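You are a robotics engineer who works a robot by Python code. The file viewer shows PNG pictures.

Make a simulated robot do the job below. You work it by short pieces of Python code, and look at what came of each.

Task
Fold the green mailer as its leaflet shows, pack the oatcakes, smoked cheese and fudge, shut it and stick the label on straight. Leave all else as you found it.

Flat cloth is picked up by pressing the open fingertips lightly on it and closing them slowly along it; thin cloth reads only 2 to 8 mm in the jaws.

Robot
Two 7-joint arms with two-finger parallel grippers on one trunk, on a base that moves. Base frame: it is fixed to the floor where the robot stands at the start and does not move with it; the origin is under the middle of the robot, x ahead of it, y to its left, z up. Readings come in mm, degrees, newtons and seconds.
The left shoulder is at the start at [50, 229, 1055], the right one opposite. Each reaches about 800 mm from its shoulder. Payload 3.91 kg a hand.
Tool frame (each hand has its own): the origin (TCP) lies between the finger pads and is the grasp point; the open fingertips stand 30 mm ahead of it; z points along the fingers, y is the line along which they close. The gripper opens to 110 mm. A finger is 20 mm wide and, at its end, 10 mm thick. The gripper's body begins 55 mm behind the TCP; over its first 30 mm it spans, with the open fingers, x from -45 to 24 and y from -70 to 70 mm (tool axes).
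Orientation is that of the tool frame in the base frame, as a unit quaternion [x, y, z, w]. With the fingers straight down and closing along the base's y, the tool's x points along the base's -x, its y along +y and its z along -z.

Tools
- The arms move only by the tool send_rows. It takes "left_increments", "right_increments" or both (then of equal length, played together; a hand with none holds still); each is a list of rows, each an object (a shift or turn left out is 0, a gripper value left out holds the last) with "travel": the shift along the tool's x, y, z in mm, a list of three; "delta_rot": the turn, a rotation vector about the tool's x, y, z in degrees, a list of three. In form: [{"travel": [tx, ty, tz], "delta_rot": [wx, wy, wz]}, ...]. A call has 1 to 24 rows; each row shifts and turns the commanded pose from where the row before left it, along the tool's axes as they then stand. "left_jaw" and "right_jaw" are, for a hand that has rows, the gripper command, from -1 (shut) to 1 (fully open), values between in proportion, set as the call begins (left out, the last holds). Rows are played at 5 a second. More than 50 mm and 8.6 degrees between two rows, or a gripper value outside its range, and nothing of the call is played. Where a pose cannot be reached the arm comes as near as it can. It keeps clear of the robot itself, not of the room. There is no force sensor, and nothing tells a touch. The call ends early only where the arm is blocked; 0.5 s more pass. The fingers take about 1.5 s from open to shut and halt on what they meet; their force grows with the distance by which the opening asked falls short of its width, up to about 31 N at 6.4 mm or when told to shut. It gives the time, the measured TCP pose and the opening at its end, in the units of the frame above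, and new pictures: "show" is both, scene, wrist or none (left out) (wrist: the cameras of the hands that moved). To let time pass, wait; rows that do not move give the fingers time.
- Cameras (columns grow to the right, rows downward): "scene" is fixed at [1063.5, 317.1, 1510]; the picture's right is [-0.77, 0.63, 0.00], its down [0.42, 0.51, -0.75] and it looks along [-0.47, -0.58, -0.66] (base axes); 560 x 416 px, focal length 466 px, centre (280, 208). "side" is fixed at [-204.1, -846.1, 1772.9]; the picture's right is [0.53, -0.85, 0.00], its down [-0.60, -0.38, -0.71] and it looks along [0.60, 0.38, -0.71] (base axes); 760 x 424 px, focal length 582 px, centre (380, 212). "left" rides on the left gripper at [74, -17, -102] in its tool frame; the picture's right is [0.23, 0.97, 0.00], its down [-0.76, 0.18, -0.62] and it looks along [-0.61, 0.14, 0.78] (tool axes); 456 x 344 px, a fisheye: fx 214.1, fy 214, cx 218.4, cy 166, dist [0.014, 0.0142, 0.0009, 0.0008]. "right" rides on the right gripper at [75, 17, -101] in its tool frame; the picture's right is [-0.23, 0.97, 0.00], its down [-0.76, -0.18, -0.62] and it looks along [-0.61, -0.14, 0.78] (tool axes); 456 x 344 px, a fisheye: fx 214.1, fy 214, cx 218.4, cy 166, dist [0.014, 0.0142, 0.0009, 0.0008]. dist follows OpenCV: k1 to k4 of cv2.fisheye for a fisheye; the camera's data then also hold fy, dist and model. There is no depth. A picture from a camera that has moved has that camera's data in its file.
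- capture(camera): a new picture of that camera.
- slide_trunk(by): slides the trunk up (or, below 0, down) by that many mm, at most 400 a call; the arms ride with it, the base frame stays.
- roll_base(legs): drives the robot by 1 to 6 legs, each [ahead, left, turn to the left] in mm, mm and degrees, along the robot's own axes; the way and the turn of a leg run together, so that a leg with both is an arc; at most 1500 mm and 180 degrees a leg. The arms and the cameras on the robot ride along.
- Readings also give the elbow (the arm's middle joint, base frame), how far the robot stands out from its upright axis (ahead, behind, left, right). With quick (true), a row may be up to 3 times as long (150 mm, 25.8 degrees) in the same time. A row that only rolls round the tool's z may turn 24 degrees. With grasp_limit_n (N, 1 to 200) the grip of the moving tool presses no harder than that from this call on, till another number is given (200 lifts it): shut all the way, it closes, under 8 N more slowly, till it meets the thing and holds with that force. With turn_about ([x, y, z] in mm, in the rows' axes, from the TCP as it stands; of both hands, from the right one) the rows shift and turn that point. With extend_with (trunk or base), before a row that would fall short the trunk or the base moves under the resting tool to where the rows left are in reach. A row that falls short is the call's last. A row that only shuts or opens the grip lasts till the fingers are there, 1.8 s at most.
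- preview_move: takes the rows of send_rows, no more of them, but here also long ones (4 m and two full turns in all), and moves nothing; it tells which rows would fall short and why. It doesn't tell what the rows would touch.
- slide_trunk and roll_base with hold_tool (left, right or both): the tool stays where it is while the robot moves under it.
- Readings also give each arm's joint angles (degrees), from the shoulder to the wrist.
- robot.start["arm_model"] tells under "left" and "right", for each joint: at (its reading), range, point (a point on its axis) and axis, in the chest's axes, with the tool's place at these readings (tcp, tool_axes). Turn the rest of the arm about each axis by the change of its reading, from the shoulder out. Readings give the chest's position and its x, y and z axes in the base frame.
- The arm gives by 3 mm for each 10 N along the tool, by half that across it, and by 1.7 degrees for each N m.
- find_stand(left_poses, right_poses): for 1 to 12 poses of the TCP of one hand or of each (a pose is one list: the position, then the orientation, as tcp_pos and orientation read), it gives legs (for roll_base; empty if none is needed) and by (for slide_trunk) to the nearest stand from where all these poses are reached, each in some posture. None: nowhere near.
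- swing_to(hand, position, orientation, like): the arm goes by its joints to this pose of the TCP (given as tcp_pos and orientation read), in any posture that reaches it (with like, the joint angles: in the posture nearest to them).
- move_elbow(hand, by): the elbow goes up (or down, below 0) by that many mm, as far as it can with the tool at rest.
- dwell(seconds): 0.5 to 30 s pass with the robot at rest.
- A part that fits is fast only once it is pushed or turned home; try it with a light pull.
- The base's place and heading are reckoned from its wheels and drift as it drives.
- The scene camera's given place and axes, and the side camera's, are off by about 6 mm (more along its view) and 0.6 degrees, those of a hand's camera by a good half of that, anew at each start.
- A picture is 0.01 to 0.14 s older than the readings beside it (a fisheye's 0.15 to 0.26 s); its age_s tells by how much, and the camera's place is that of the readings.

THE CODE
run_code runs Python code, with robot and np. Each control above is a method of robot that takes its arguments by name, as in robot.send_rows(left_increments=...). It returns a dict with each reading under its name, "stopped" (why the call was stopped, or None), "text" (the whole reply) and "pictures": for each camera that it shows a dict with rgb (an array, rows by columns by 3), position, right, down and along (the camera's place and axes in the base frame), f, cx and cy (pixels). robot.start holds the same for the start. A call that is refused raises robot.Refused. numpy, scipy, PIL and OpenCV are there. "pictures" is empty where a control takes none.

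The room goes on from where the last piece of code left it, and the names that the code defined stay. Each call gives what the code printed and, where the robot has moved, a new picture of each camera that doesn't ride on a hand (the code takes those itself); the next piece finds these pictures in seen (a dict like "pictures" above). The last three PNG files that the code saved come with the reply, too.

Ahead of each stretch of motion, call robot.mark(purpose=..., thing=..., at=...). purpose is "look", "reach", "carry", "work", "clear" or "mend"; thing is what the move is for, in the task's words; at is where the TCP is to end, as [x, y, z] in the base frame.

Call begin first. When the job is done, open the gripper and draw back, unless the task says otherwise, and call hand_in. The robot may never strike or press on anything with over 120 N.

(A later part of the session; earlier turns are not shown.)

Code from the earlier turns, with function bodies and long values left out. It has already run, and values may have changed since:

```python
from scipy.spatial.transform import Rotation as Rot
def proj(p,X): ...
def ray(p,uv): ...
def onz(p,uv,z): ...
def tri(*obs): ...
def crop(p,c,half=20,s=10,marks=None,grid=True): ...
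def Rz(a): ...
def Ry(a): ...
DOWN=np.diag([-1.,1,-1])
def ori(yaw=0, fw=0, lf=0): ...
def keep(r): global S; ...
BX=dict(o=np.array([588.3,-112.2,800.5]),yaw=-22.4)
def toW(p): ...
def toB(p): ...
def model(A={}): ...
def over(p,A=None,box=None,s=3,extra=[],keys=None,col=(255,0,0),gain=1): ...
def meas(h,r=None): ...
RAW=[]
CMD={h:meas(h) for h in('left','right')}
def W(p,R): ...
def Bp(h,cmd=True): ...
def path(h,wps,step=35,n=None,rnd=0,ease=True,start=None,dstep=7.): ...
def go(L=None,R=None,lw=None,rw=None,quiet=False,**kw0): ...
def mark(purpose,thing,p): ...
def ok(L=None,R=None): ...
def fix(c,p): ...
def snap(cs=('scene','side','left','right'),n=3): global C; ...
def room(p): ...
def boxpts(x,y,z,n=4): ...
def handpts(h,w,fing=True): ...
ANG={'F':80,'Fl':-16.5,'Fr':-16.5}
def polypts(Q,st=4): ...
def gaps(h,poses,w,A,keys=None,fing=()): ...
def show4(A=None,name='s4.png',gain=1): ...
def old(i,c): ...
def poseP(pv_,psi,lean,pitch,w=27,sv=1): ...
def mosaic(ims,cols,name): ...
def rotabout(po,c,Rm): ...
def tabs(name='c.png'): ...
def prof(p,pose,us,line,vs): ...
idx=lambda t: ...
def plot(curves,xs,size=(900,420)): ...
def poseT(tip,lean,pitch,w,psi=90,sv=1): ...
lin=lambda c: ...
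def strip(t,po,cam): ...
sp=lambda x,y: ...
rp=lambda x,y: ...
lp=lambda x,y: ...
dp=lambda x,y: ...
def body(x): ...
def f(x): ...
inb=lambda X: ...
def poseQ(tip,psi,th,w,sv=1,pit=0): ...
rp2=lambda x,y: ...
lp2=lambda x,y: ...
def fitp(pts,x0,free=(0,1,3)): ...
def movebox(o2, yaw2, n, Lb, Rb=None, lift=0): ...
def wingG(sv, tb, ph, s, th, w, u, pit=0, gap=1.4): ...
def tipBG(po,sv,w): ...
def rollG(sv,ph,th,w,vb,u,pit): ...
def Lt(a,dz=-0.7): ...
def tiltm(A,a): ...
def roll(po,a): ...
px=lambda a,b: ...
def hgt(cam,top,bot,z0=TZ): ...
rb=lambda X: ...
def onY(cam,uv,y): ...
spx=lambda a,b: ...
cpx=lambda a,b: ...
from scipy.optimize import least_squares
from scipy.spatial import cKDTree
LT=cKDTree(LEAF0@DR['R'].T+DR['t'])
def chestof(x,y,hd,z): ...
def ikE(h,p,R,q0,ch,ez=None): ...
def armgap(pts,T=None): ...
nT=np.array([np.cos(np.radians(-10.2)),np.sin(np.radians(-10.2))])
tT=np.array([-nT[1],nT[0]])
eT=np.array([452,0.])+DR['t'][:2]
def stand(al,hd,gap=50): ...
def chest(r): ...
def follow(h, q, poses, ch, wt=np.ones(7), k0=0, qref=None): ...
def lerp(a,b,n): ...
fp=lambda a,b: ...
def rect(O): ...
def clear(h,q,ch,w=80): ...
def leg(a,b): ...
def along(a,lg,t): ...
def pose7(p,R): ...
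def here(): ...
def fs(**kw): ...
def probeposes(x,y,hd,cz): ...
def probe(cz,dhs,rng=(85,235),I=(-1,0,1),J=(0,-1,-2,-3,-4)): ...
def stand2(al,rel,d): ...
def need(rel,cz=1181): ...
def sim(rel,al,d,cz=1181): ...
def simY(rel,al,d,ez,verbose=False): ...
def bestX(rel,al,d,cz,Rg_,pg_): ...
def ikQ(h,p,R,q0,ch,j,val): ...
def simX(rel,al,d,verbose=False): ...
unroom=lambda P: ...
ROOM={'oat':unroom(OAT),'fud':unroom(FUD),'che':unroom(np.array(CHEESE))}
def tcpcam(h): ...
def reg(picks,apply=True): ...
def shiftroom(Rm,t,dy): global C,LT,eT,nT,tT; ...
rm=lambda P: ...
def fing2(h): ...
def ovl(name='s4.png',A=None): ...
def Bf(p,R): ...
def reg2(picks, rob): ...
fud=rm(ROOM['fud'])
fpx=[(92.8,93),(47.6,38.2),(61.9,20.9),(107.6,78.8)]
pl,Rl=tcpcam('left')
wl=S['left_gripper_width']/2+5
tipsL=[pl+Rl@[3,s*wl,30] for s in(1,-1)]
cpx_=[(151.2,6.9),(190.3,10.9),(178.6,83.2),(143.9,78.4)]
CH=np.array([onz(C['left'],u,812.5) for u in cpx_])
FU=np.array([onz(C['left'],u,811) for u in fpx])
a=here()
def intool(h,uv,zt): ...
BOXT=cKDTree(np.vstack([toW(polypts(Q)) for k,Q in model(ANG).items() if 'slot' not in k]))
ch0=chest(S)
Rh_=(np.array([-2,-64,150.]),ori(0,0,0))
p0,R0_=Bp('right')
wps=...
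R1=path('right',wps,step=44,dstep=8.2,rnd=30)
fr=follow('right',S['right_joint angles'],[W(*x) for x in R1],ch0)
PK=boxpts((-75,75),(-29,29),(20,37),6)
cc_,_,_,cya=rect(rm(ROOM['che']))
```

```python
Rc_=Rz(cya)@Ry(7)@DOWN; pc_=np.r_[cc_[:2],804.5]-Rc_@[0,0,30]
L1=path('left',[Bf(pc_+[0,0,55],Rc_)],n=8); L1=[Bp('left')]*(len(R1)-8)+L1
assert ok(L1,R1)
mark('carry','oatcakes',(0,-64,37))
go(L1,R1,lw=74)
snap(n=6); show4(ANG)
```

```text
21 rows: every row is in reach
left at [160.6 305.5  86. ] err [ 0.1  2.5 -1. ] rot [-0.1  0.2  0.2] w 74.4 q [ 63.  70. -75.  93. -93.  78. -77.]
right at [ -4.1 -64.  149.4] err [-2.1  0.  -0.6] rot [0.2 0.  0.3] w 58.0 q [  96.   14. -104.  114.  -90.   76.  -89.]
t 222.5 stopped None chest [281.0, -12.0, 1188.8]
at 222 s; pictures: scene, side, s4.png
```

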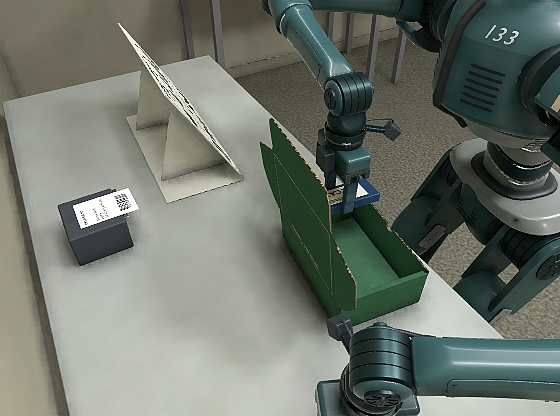

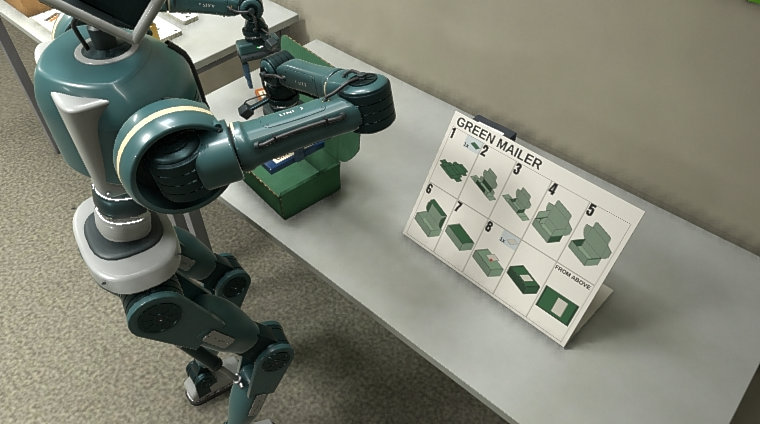

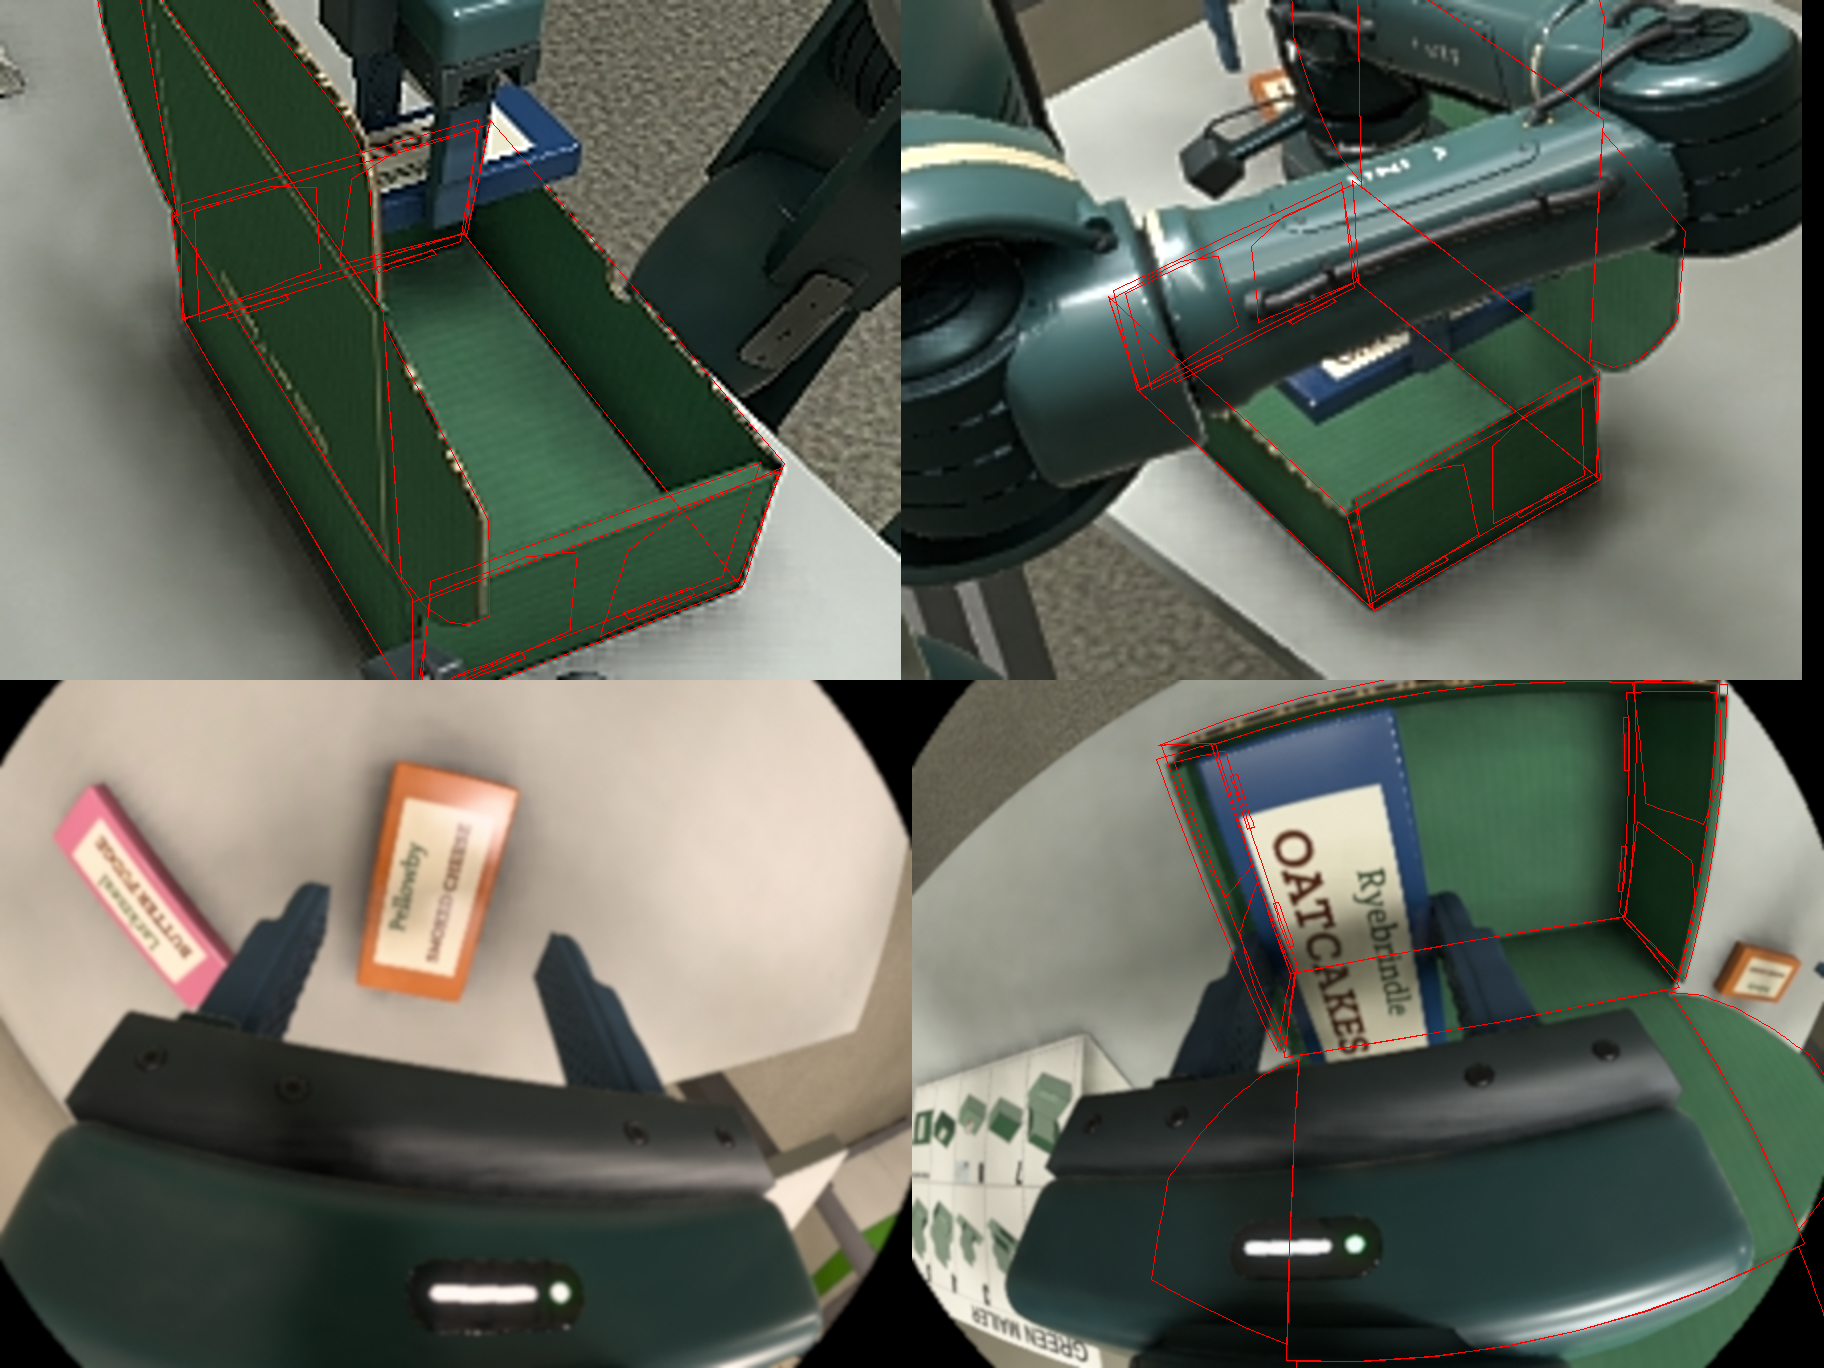

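```python
kk2=['base','F','Sr','Ir','Sl','Il','B']
mosaic([crop(C['right'],(145,50),(30,30),15),crop(C['right'],(385,30),(30,30),15),over(C['right'],ANG,(115,20,175,80),15,keys=kk2),crop(C['right'],(370,135),(30,30),15)],2,'c.png')
mosaic([crop(C['left'],(220,100),(60,70),8),crop(C['left'],(75,105),(55,70),8)],2,'d.png')
```

```text
at 222 s; pictures: c.png, d.png
```

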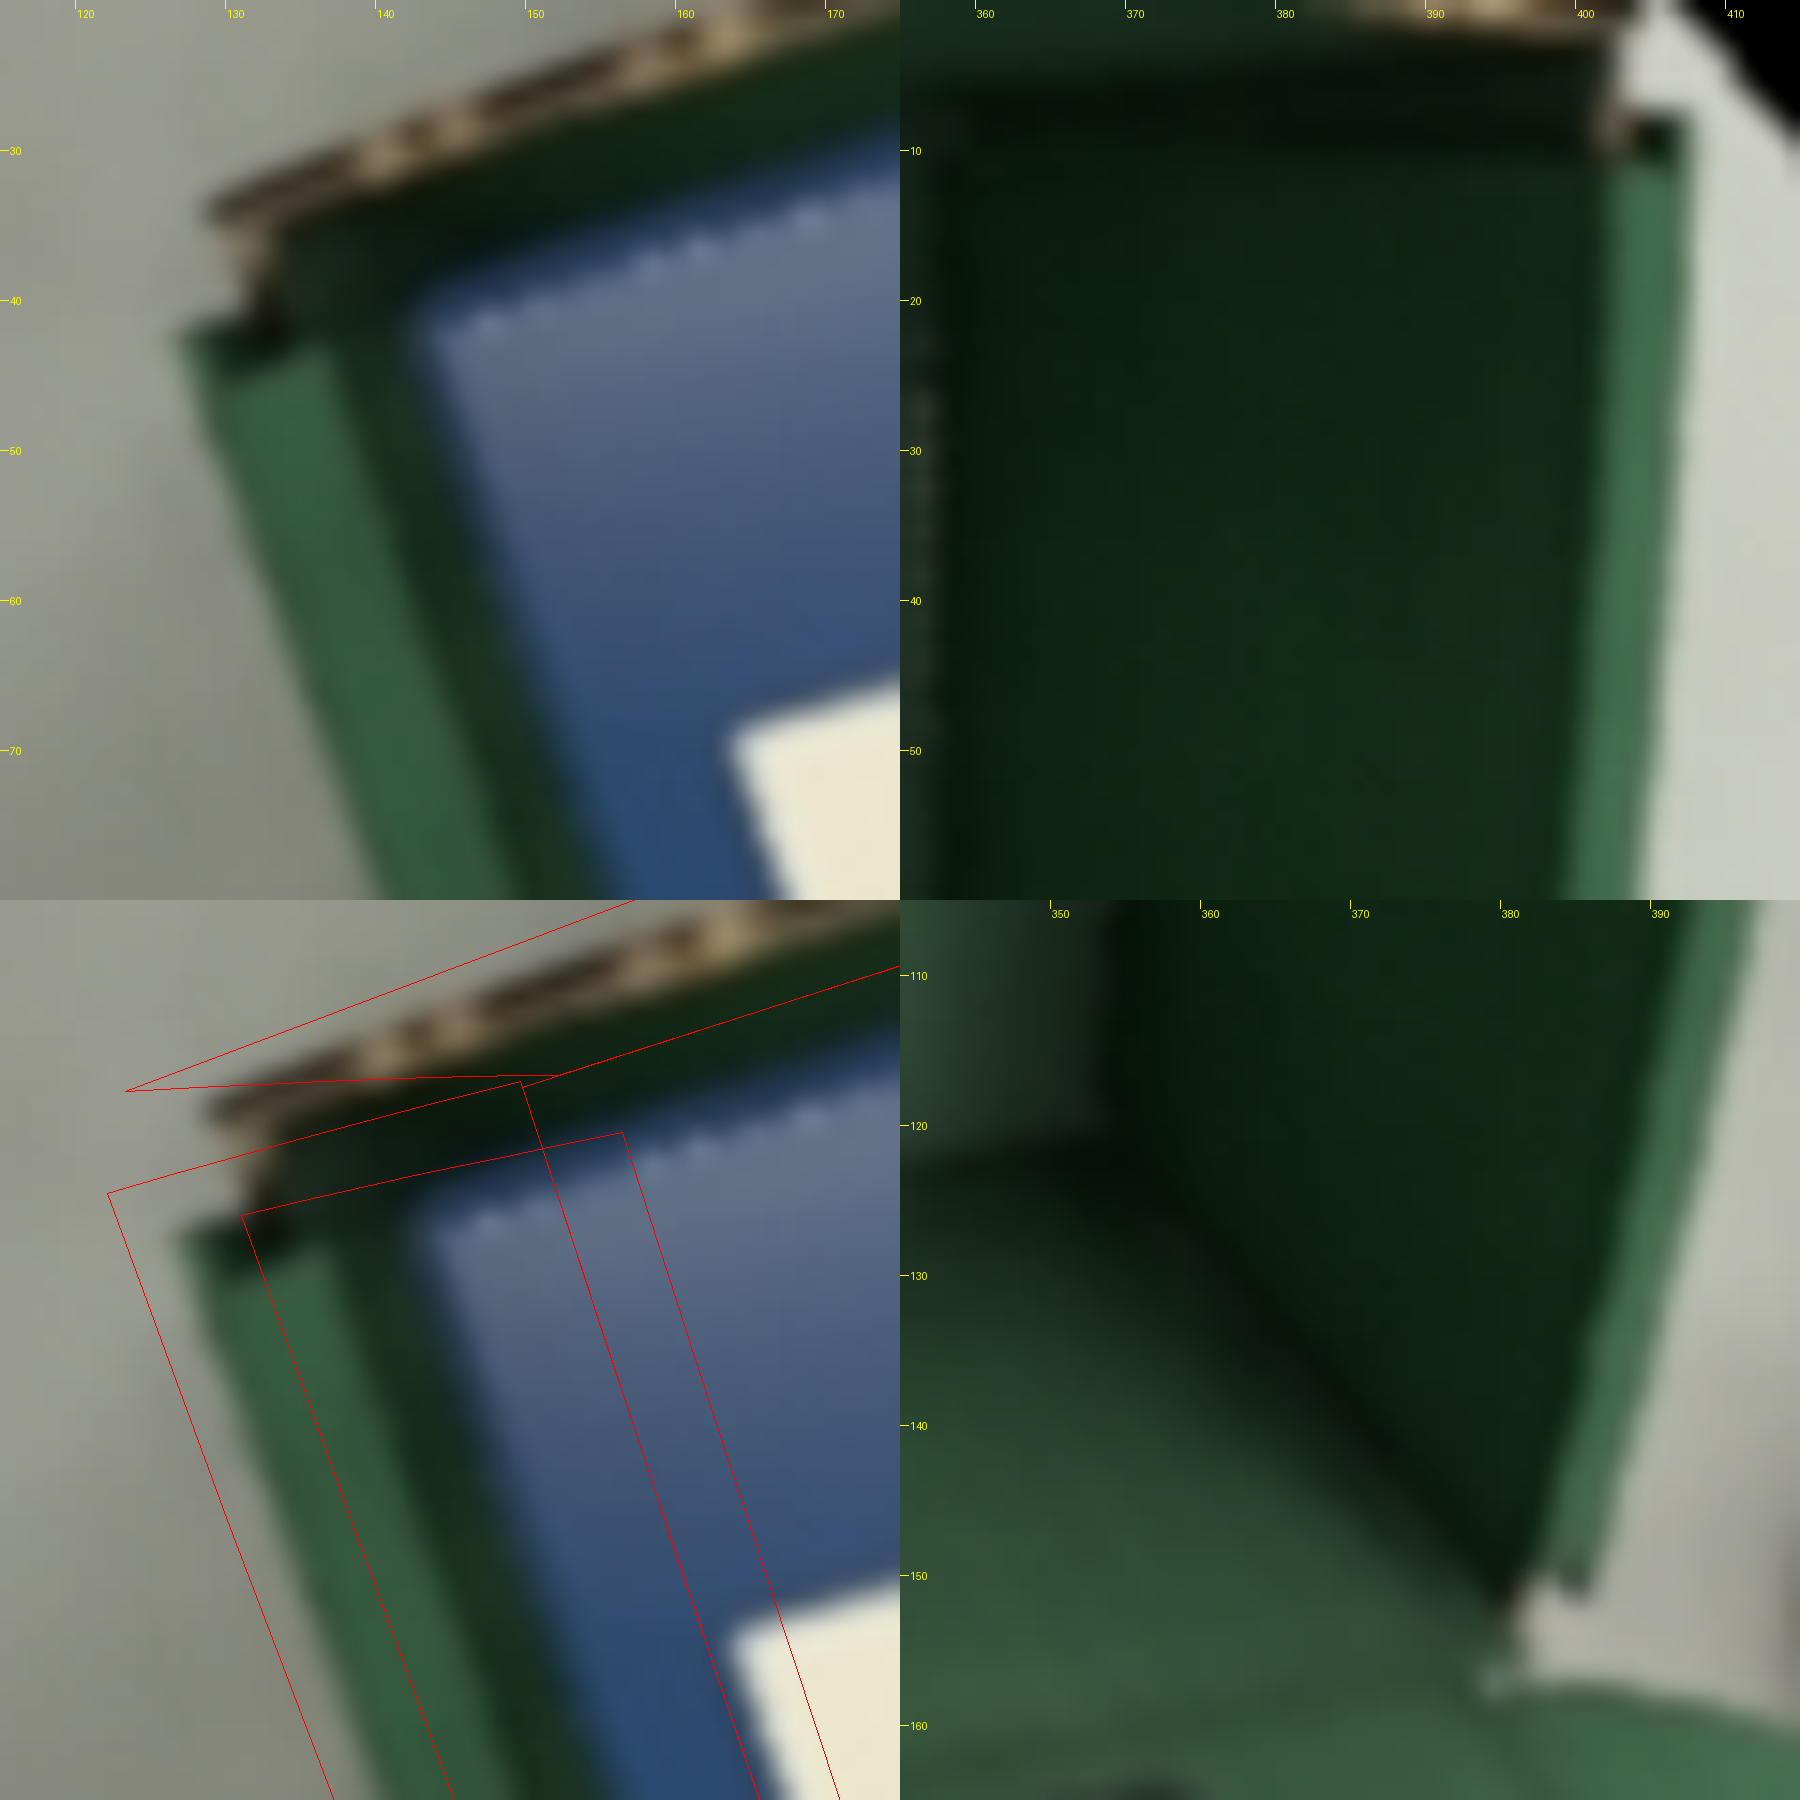

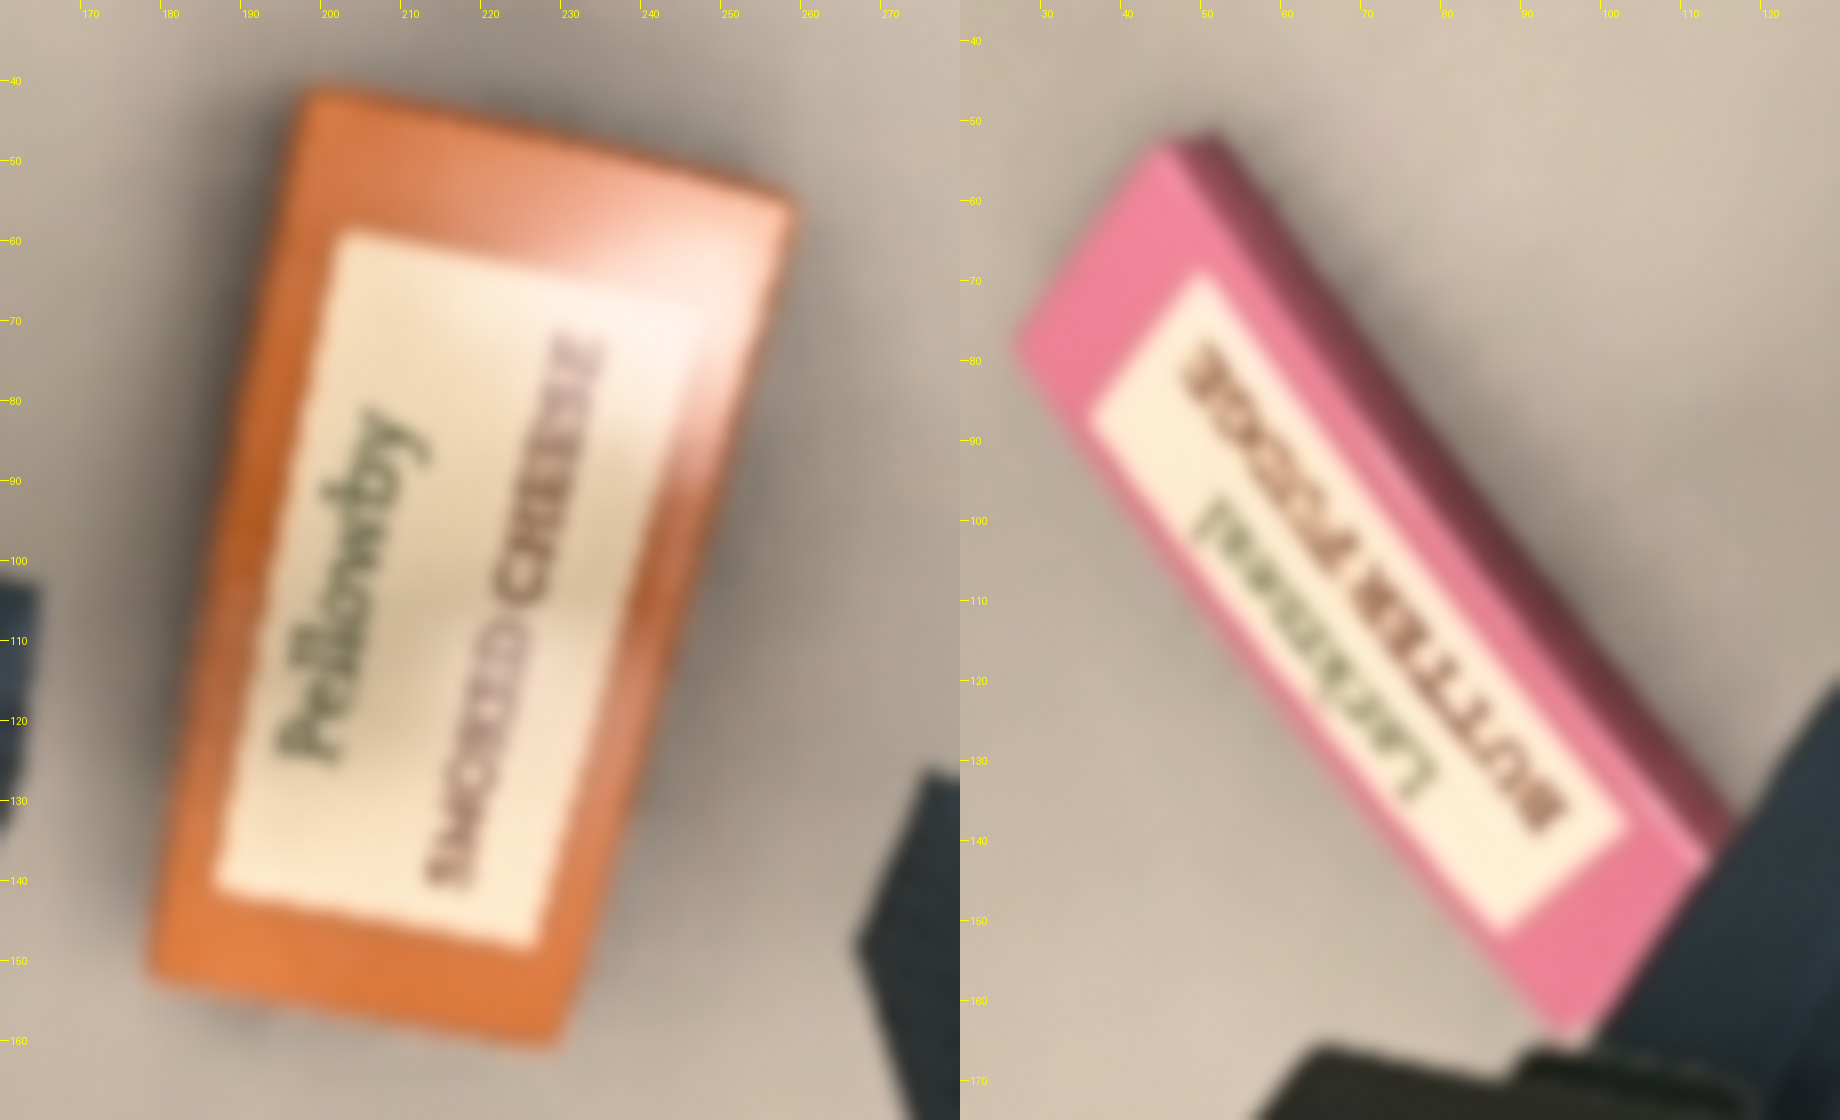

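```python
Lprev=fix('left',RAW[-2][0]['left'])
cpx2=[(198.3,39.8),(259.8,54.5),(230,161.5),(177.8,152.7)]
for a_,b_ in zip(cpx_,cpx2): print('cheese',tri((Lprev,a_),(C['left'],b_)))
for a_,b_ in[((61.9,20.9),(45.5,52.3)),((47.6,38.2),(26.2,78))]: print('fudge',tri((Lprev,a_),(C['left'],b_)))
print(hgt(C['left'],(45.5,52.3),(52,51)))
for z in(811,813,815): print(z,rect(np.array([onz(C['left'],u,z) for u in cpx2])),rect(np.array([onz(Lprev,u,z) for u in cpx_])))
pk=[('right',(126.5,41.8),(-82,-127.4,78.5)),('right',(407.7,7.2),(-82,127.4,78.5)),('right',(386,151.8),(82,127.4,78.5)),('right',(353.5,120.7),(80,116.5,0))]
for c,uv,P_ in pk: print(P_,toB(onz(C[c],uv,802.3+P_[2])))
x=fitp(pk,np.r_[BX['o'],BX['yaw'],0,0],(0,1,2,3)); print(toB(x[:3]),x[3]-BX['yaw'])
x=fitp(pk,np.r_[BX['o'],BX['yaw'],0,0],(0,1,3)); print(toB(x[:3]),x[3]-BX['yaw']); print(toB(tcpcam('right')[0]),toB(tcpcam('left')[0]))
```

```text
cheese (array([831.4, 120.5, 810.4]), [array([-0. ,  0.2]), array([ 0.1, -0.4])])
cheese (array([786.3, 148. , 805.4]), [array([-0.1,  0.4]), array([ 0.2, -0.6])])
cheese (array([841.9, 238.6, 809.1]), [array([-0.2,  0.2]), array([ 0.2, -0.3])])
cheese (array([885.5, 209.7, 813.7]), [array([-0.1,  0.1]), array([ 0.2, -0.2])])
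fudge (array([945.9,  73.2, 839.1]), [array([0.1, 0.1]), array([-0.2, -0.2])])
fudge (array([996.7,  73.3, 821.2]), [array([0.3, 0.3]), array([-0.5, -0.5])])
(array([968.8,  62.5, 799.5]), np.float64(810.0), np.float64(0.3212255371575134))
811 (array([837. , 179.3, 811. ]), np.float64(105.3), np.float64(51.8), np.float64(58.7)) (array([836. , 179.1, 811. ]), np.float64(105.5), np.float64(53.4), np.float64(58.3))
813 (array([836.8, 178.8, 813. ]), np.float64(104.2), np.float64(51.3), np.float64(58.7)) (array([835.5, 179.1, 813. ]), np.float64(104.8), np.float64(53.0), np.float64(58.3))
815 (array([836.7, 178.3, 815. ]), np.float64(103.0), np.float64(50.7), np.float64(58.7)) (array([834.9, 179. , 815. ]), np.float64(104.1), np.float64(52.7), np.float64(58.3))
(-82, -127.4, 78.5) [ -78.9 -123.    78.5]
(-82, 127.4, 78.5) [-77.5 126.2  78.5]
(82, 127.4, 78.5) [ 86.2 126.2  78.5]
(80, 116.5, 0) [ 84.5 120.5   0. ]
[610.  -69.  799.6 -15.1   0.    0. ] [-0.1  0.2  0.5  0.3  0.3 -0.6 -1.1 -0.2]
[ 4.1  2.3 -2.7] -0.38943082160848697
[609.5 -68.9 802.3 -15.1   0.    0. ] [-0.9  0.2  1.5  0.2  0.9 -0.1 -0.6  0.1]
[3.7 2.3 0. ] -0.3732110080586306
[ -2.6 -63.2 149.4] [160.8 304.9  86. ]
at 222 s; pictures: none, as the robot has not moved
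```

```python
dy=x[3]-BX['yaw']; c0=BX['o']*[1,1,0]; shiftroom(Rz(dy),c0-Rz(dy)@c0+np.r_[x[:2]-BX['o'][:2],0],dy); print(BX)
CH=np.array([onz(C['left'],u,812) for u in cpx2]); ROOM['che']=unroom(CH); cc_,_,_,cya=rect(CH)
f1,f2=onz(C['left'],(45.5,52.3),810),onz(C['left'],(26.2,78),810); print(f1,f2,FU)
ROOM['fud']=unroom(FU)
Rc_=Rz(cya)@Ry(7)@DOWN; pc_=np.r_[cc_[:2],804.5]-Rc_@[0,0,30]
eL=tcpcam('left')[0]-CMD['left'][0]; eR=tcpcam('right')[0]-CMD['right'][0]; print(eL,eR)
L1=path('left',[Bf(pc_-eL*[.5,.5,0],Rc_)],n=5)
R1=path('right',[(np.array([-1.0,-64,90.]),ori()),(np.array([0.0,-64,35.8]),ori())],n=5)
assert ok(L1,R1)
go(L1,R1)
snap(n=4); show4(None)
```

```text
{'o': array([609.5, -68.9, 802.3]), 'yaw': np.float64(-15.055771650068824)}
[968.9  62.8 810. ] [1007.6   70.5  810. ] [[ 979.7  191.4  811. ]
 [1005.3   69.   811. ]
 [ 965.1   62.7  811. ]
 [ 941.4  183.8  811. ]]
[ 0.7  1.8 -1. ] [-0.4  1.  -0.6]
5 rows: every row is in reach
left at [156.9 301.7  30.4] err [ 0.8  0.6 -1.6] rot [0.  0.1 0.1] w 74.4 q [ 57.  67. -76.  88. -95.  72. -79.]
right at [ -1.9 -64.6  38.5] err [-1.9 -0.6  2.7] rot [-0.  -0.   0.1] w 58.0 q [  85.   10. -114.  106. -103.   68.  -89.]
t 223.9 stopped None chest [280.4, -11.9, 1184.9]
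at 224 s; pictures: scene, side, s4.png
```

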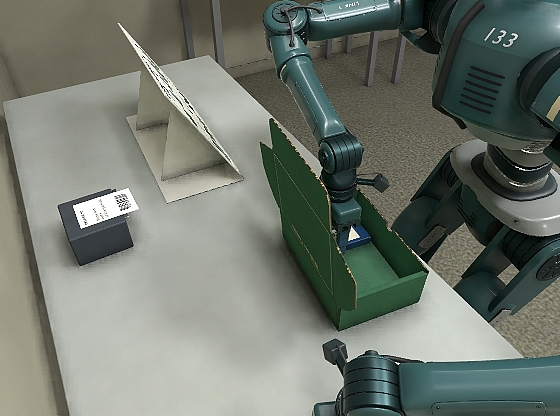

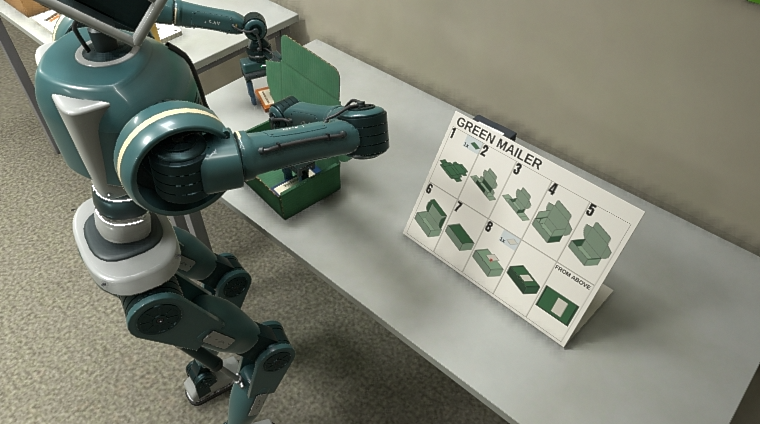

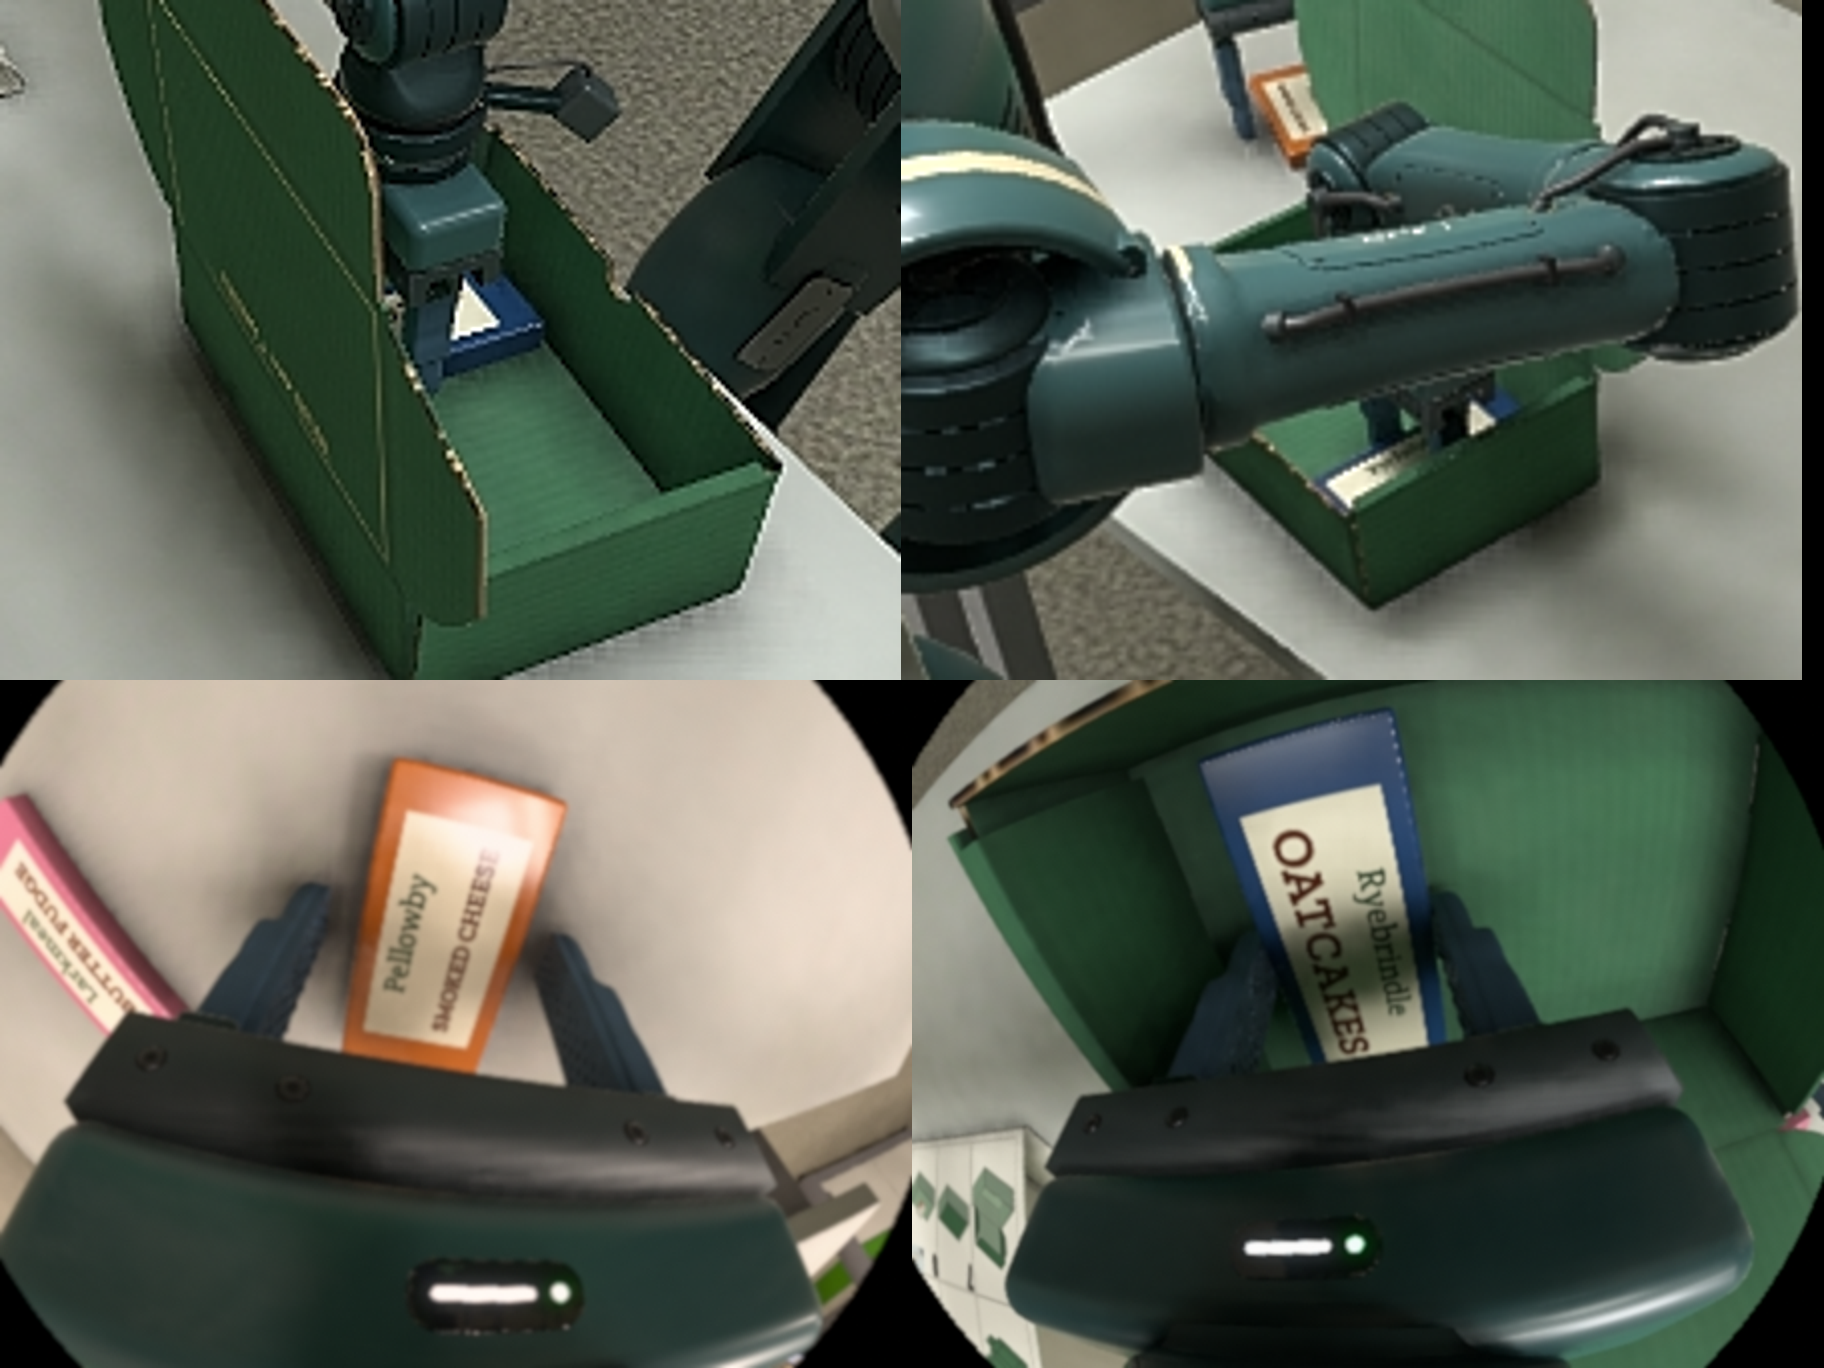

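```python
ex=[toW(np.array([[uu,-116,0],[uu,116,0.]])) for uu in(-80.1,80.1)]
mosaic([over(C['right'],None,(100,0,260,70),11,gain=2.6),over(C['right'],None,(100,0,260,70),11,gain=2.6,extra=ex),over(C['right'],None,(300,140,460,200),11,gain=2.6,extra=ex)],1,'c.png'); print(toB(tcpcam('right')[0]))
```

```text
[ -1.2 -64.3  37.3]
at 224 s; pictures: c.png
```

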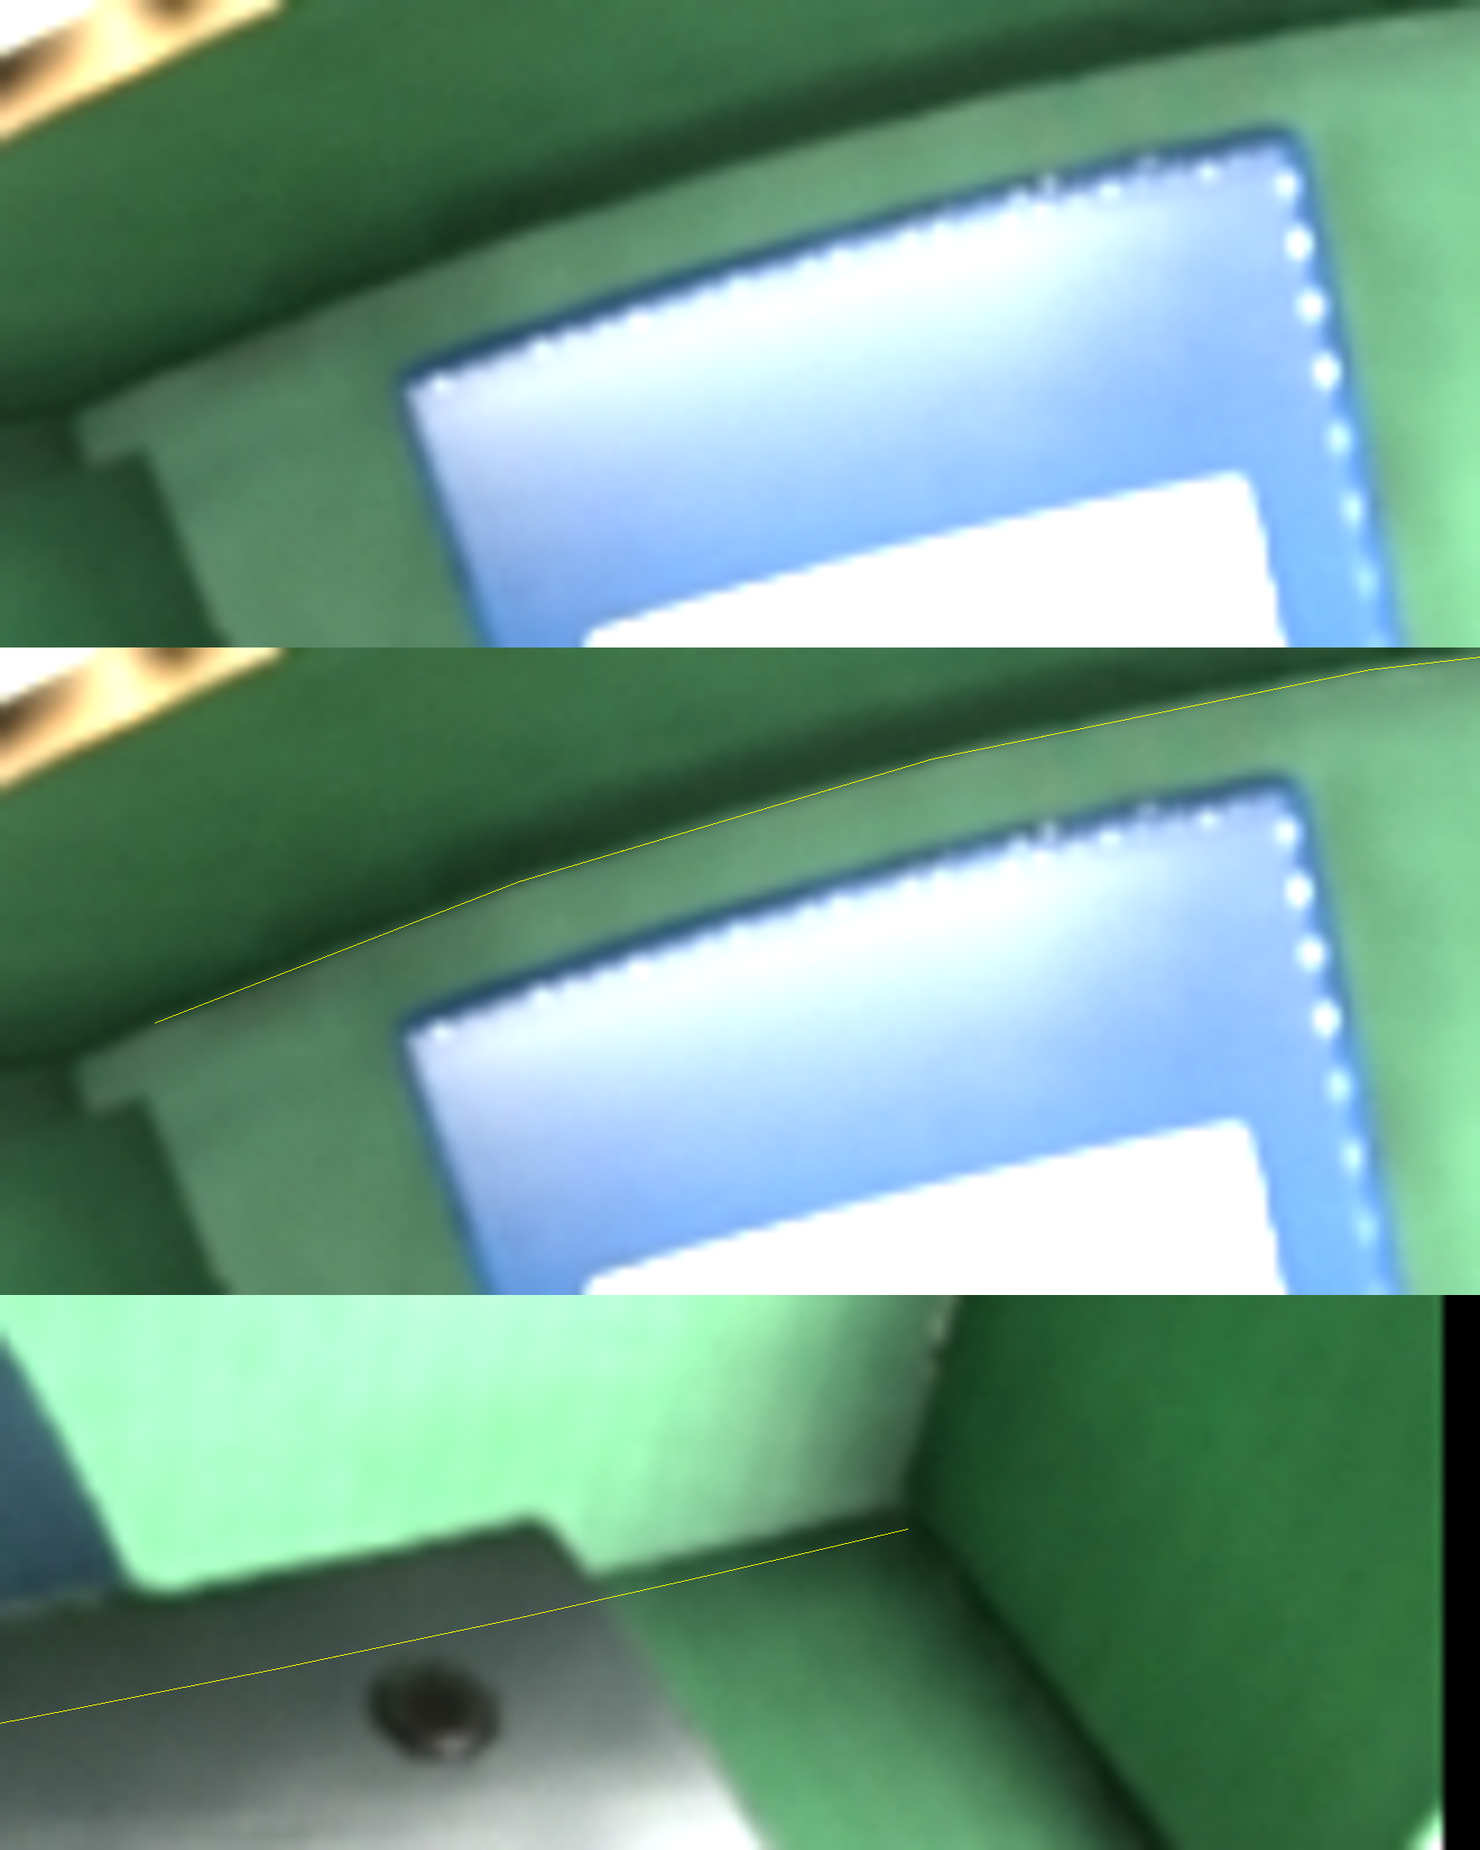

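```python
from shapely.geometry import Point
''' '''
```

```text
Traceback (most recent call last):
  File "code171", line 1, in <module>
    from shapely.geometry import Point
ModuleNotFoundError: No module named 'shapely'
at 224 s; pictures: none, as the robot has not moved
```

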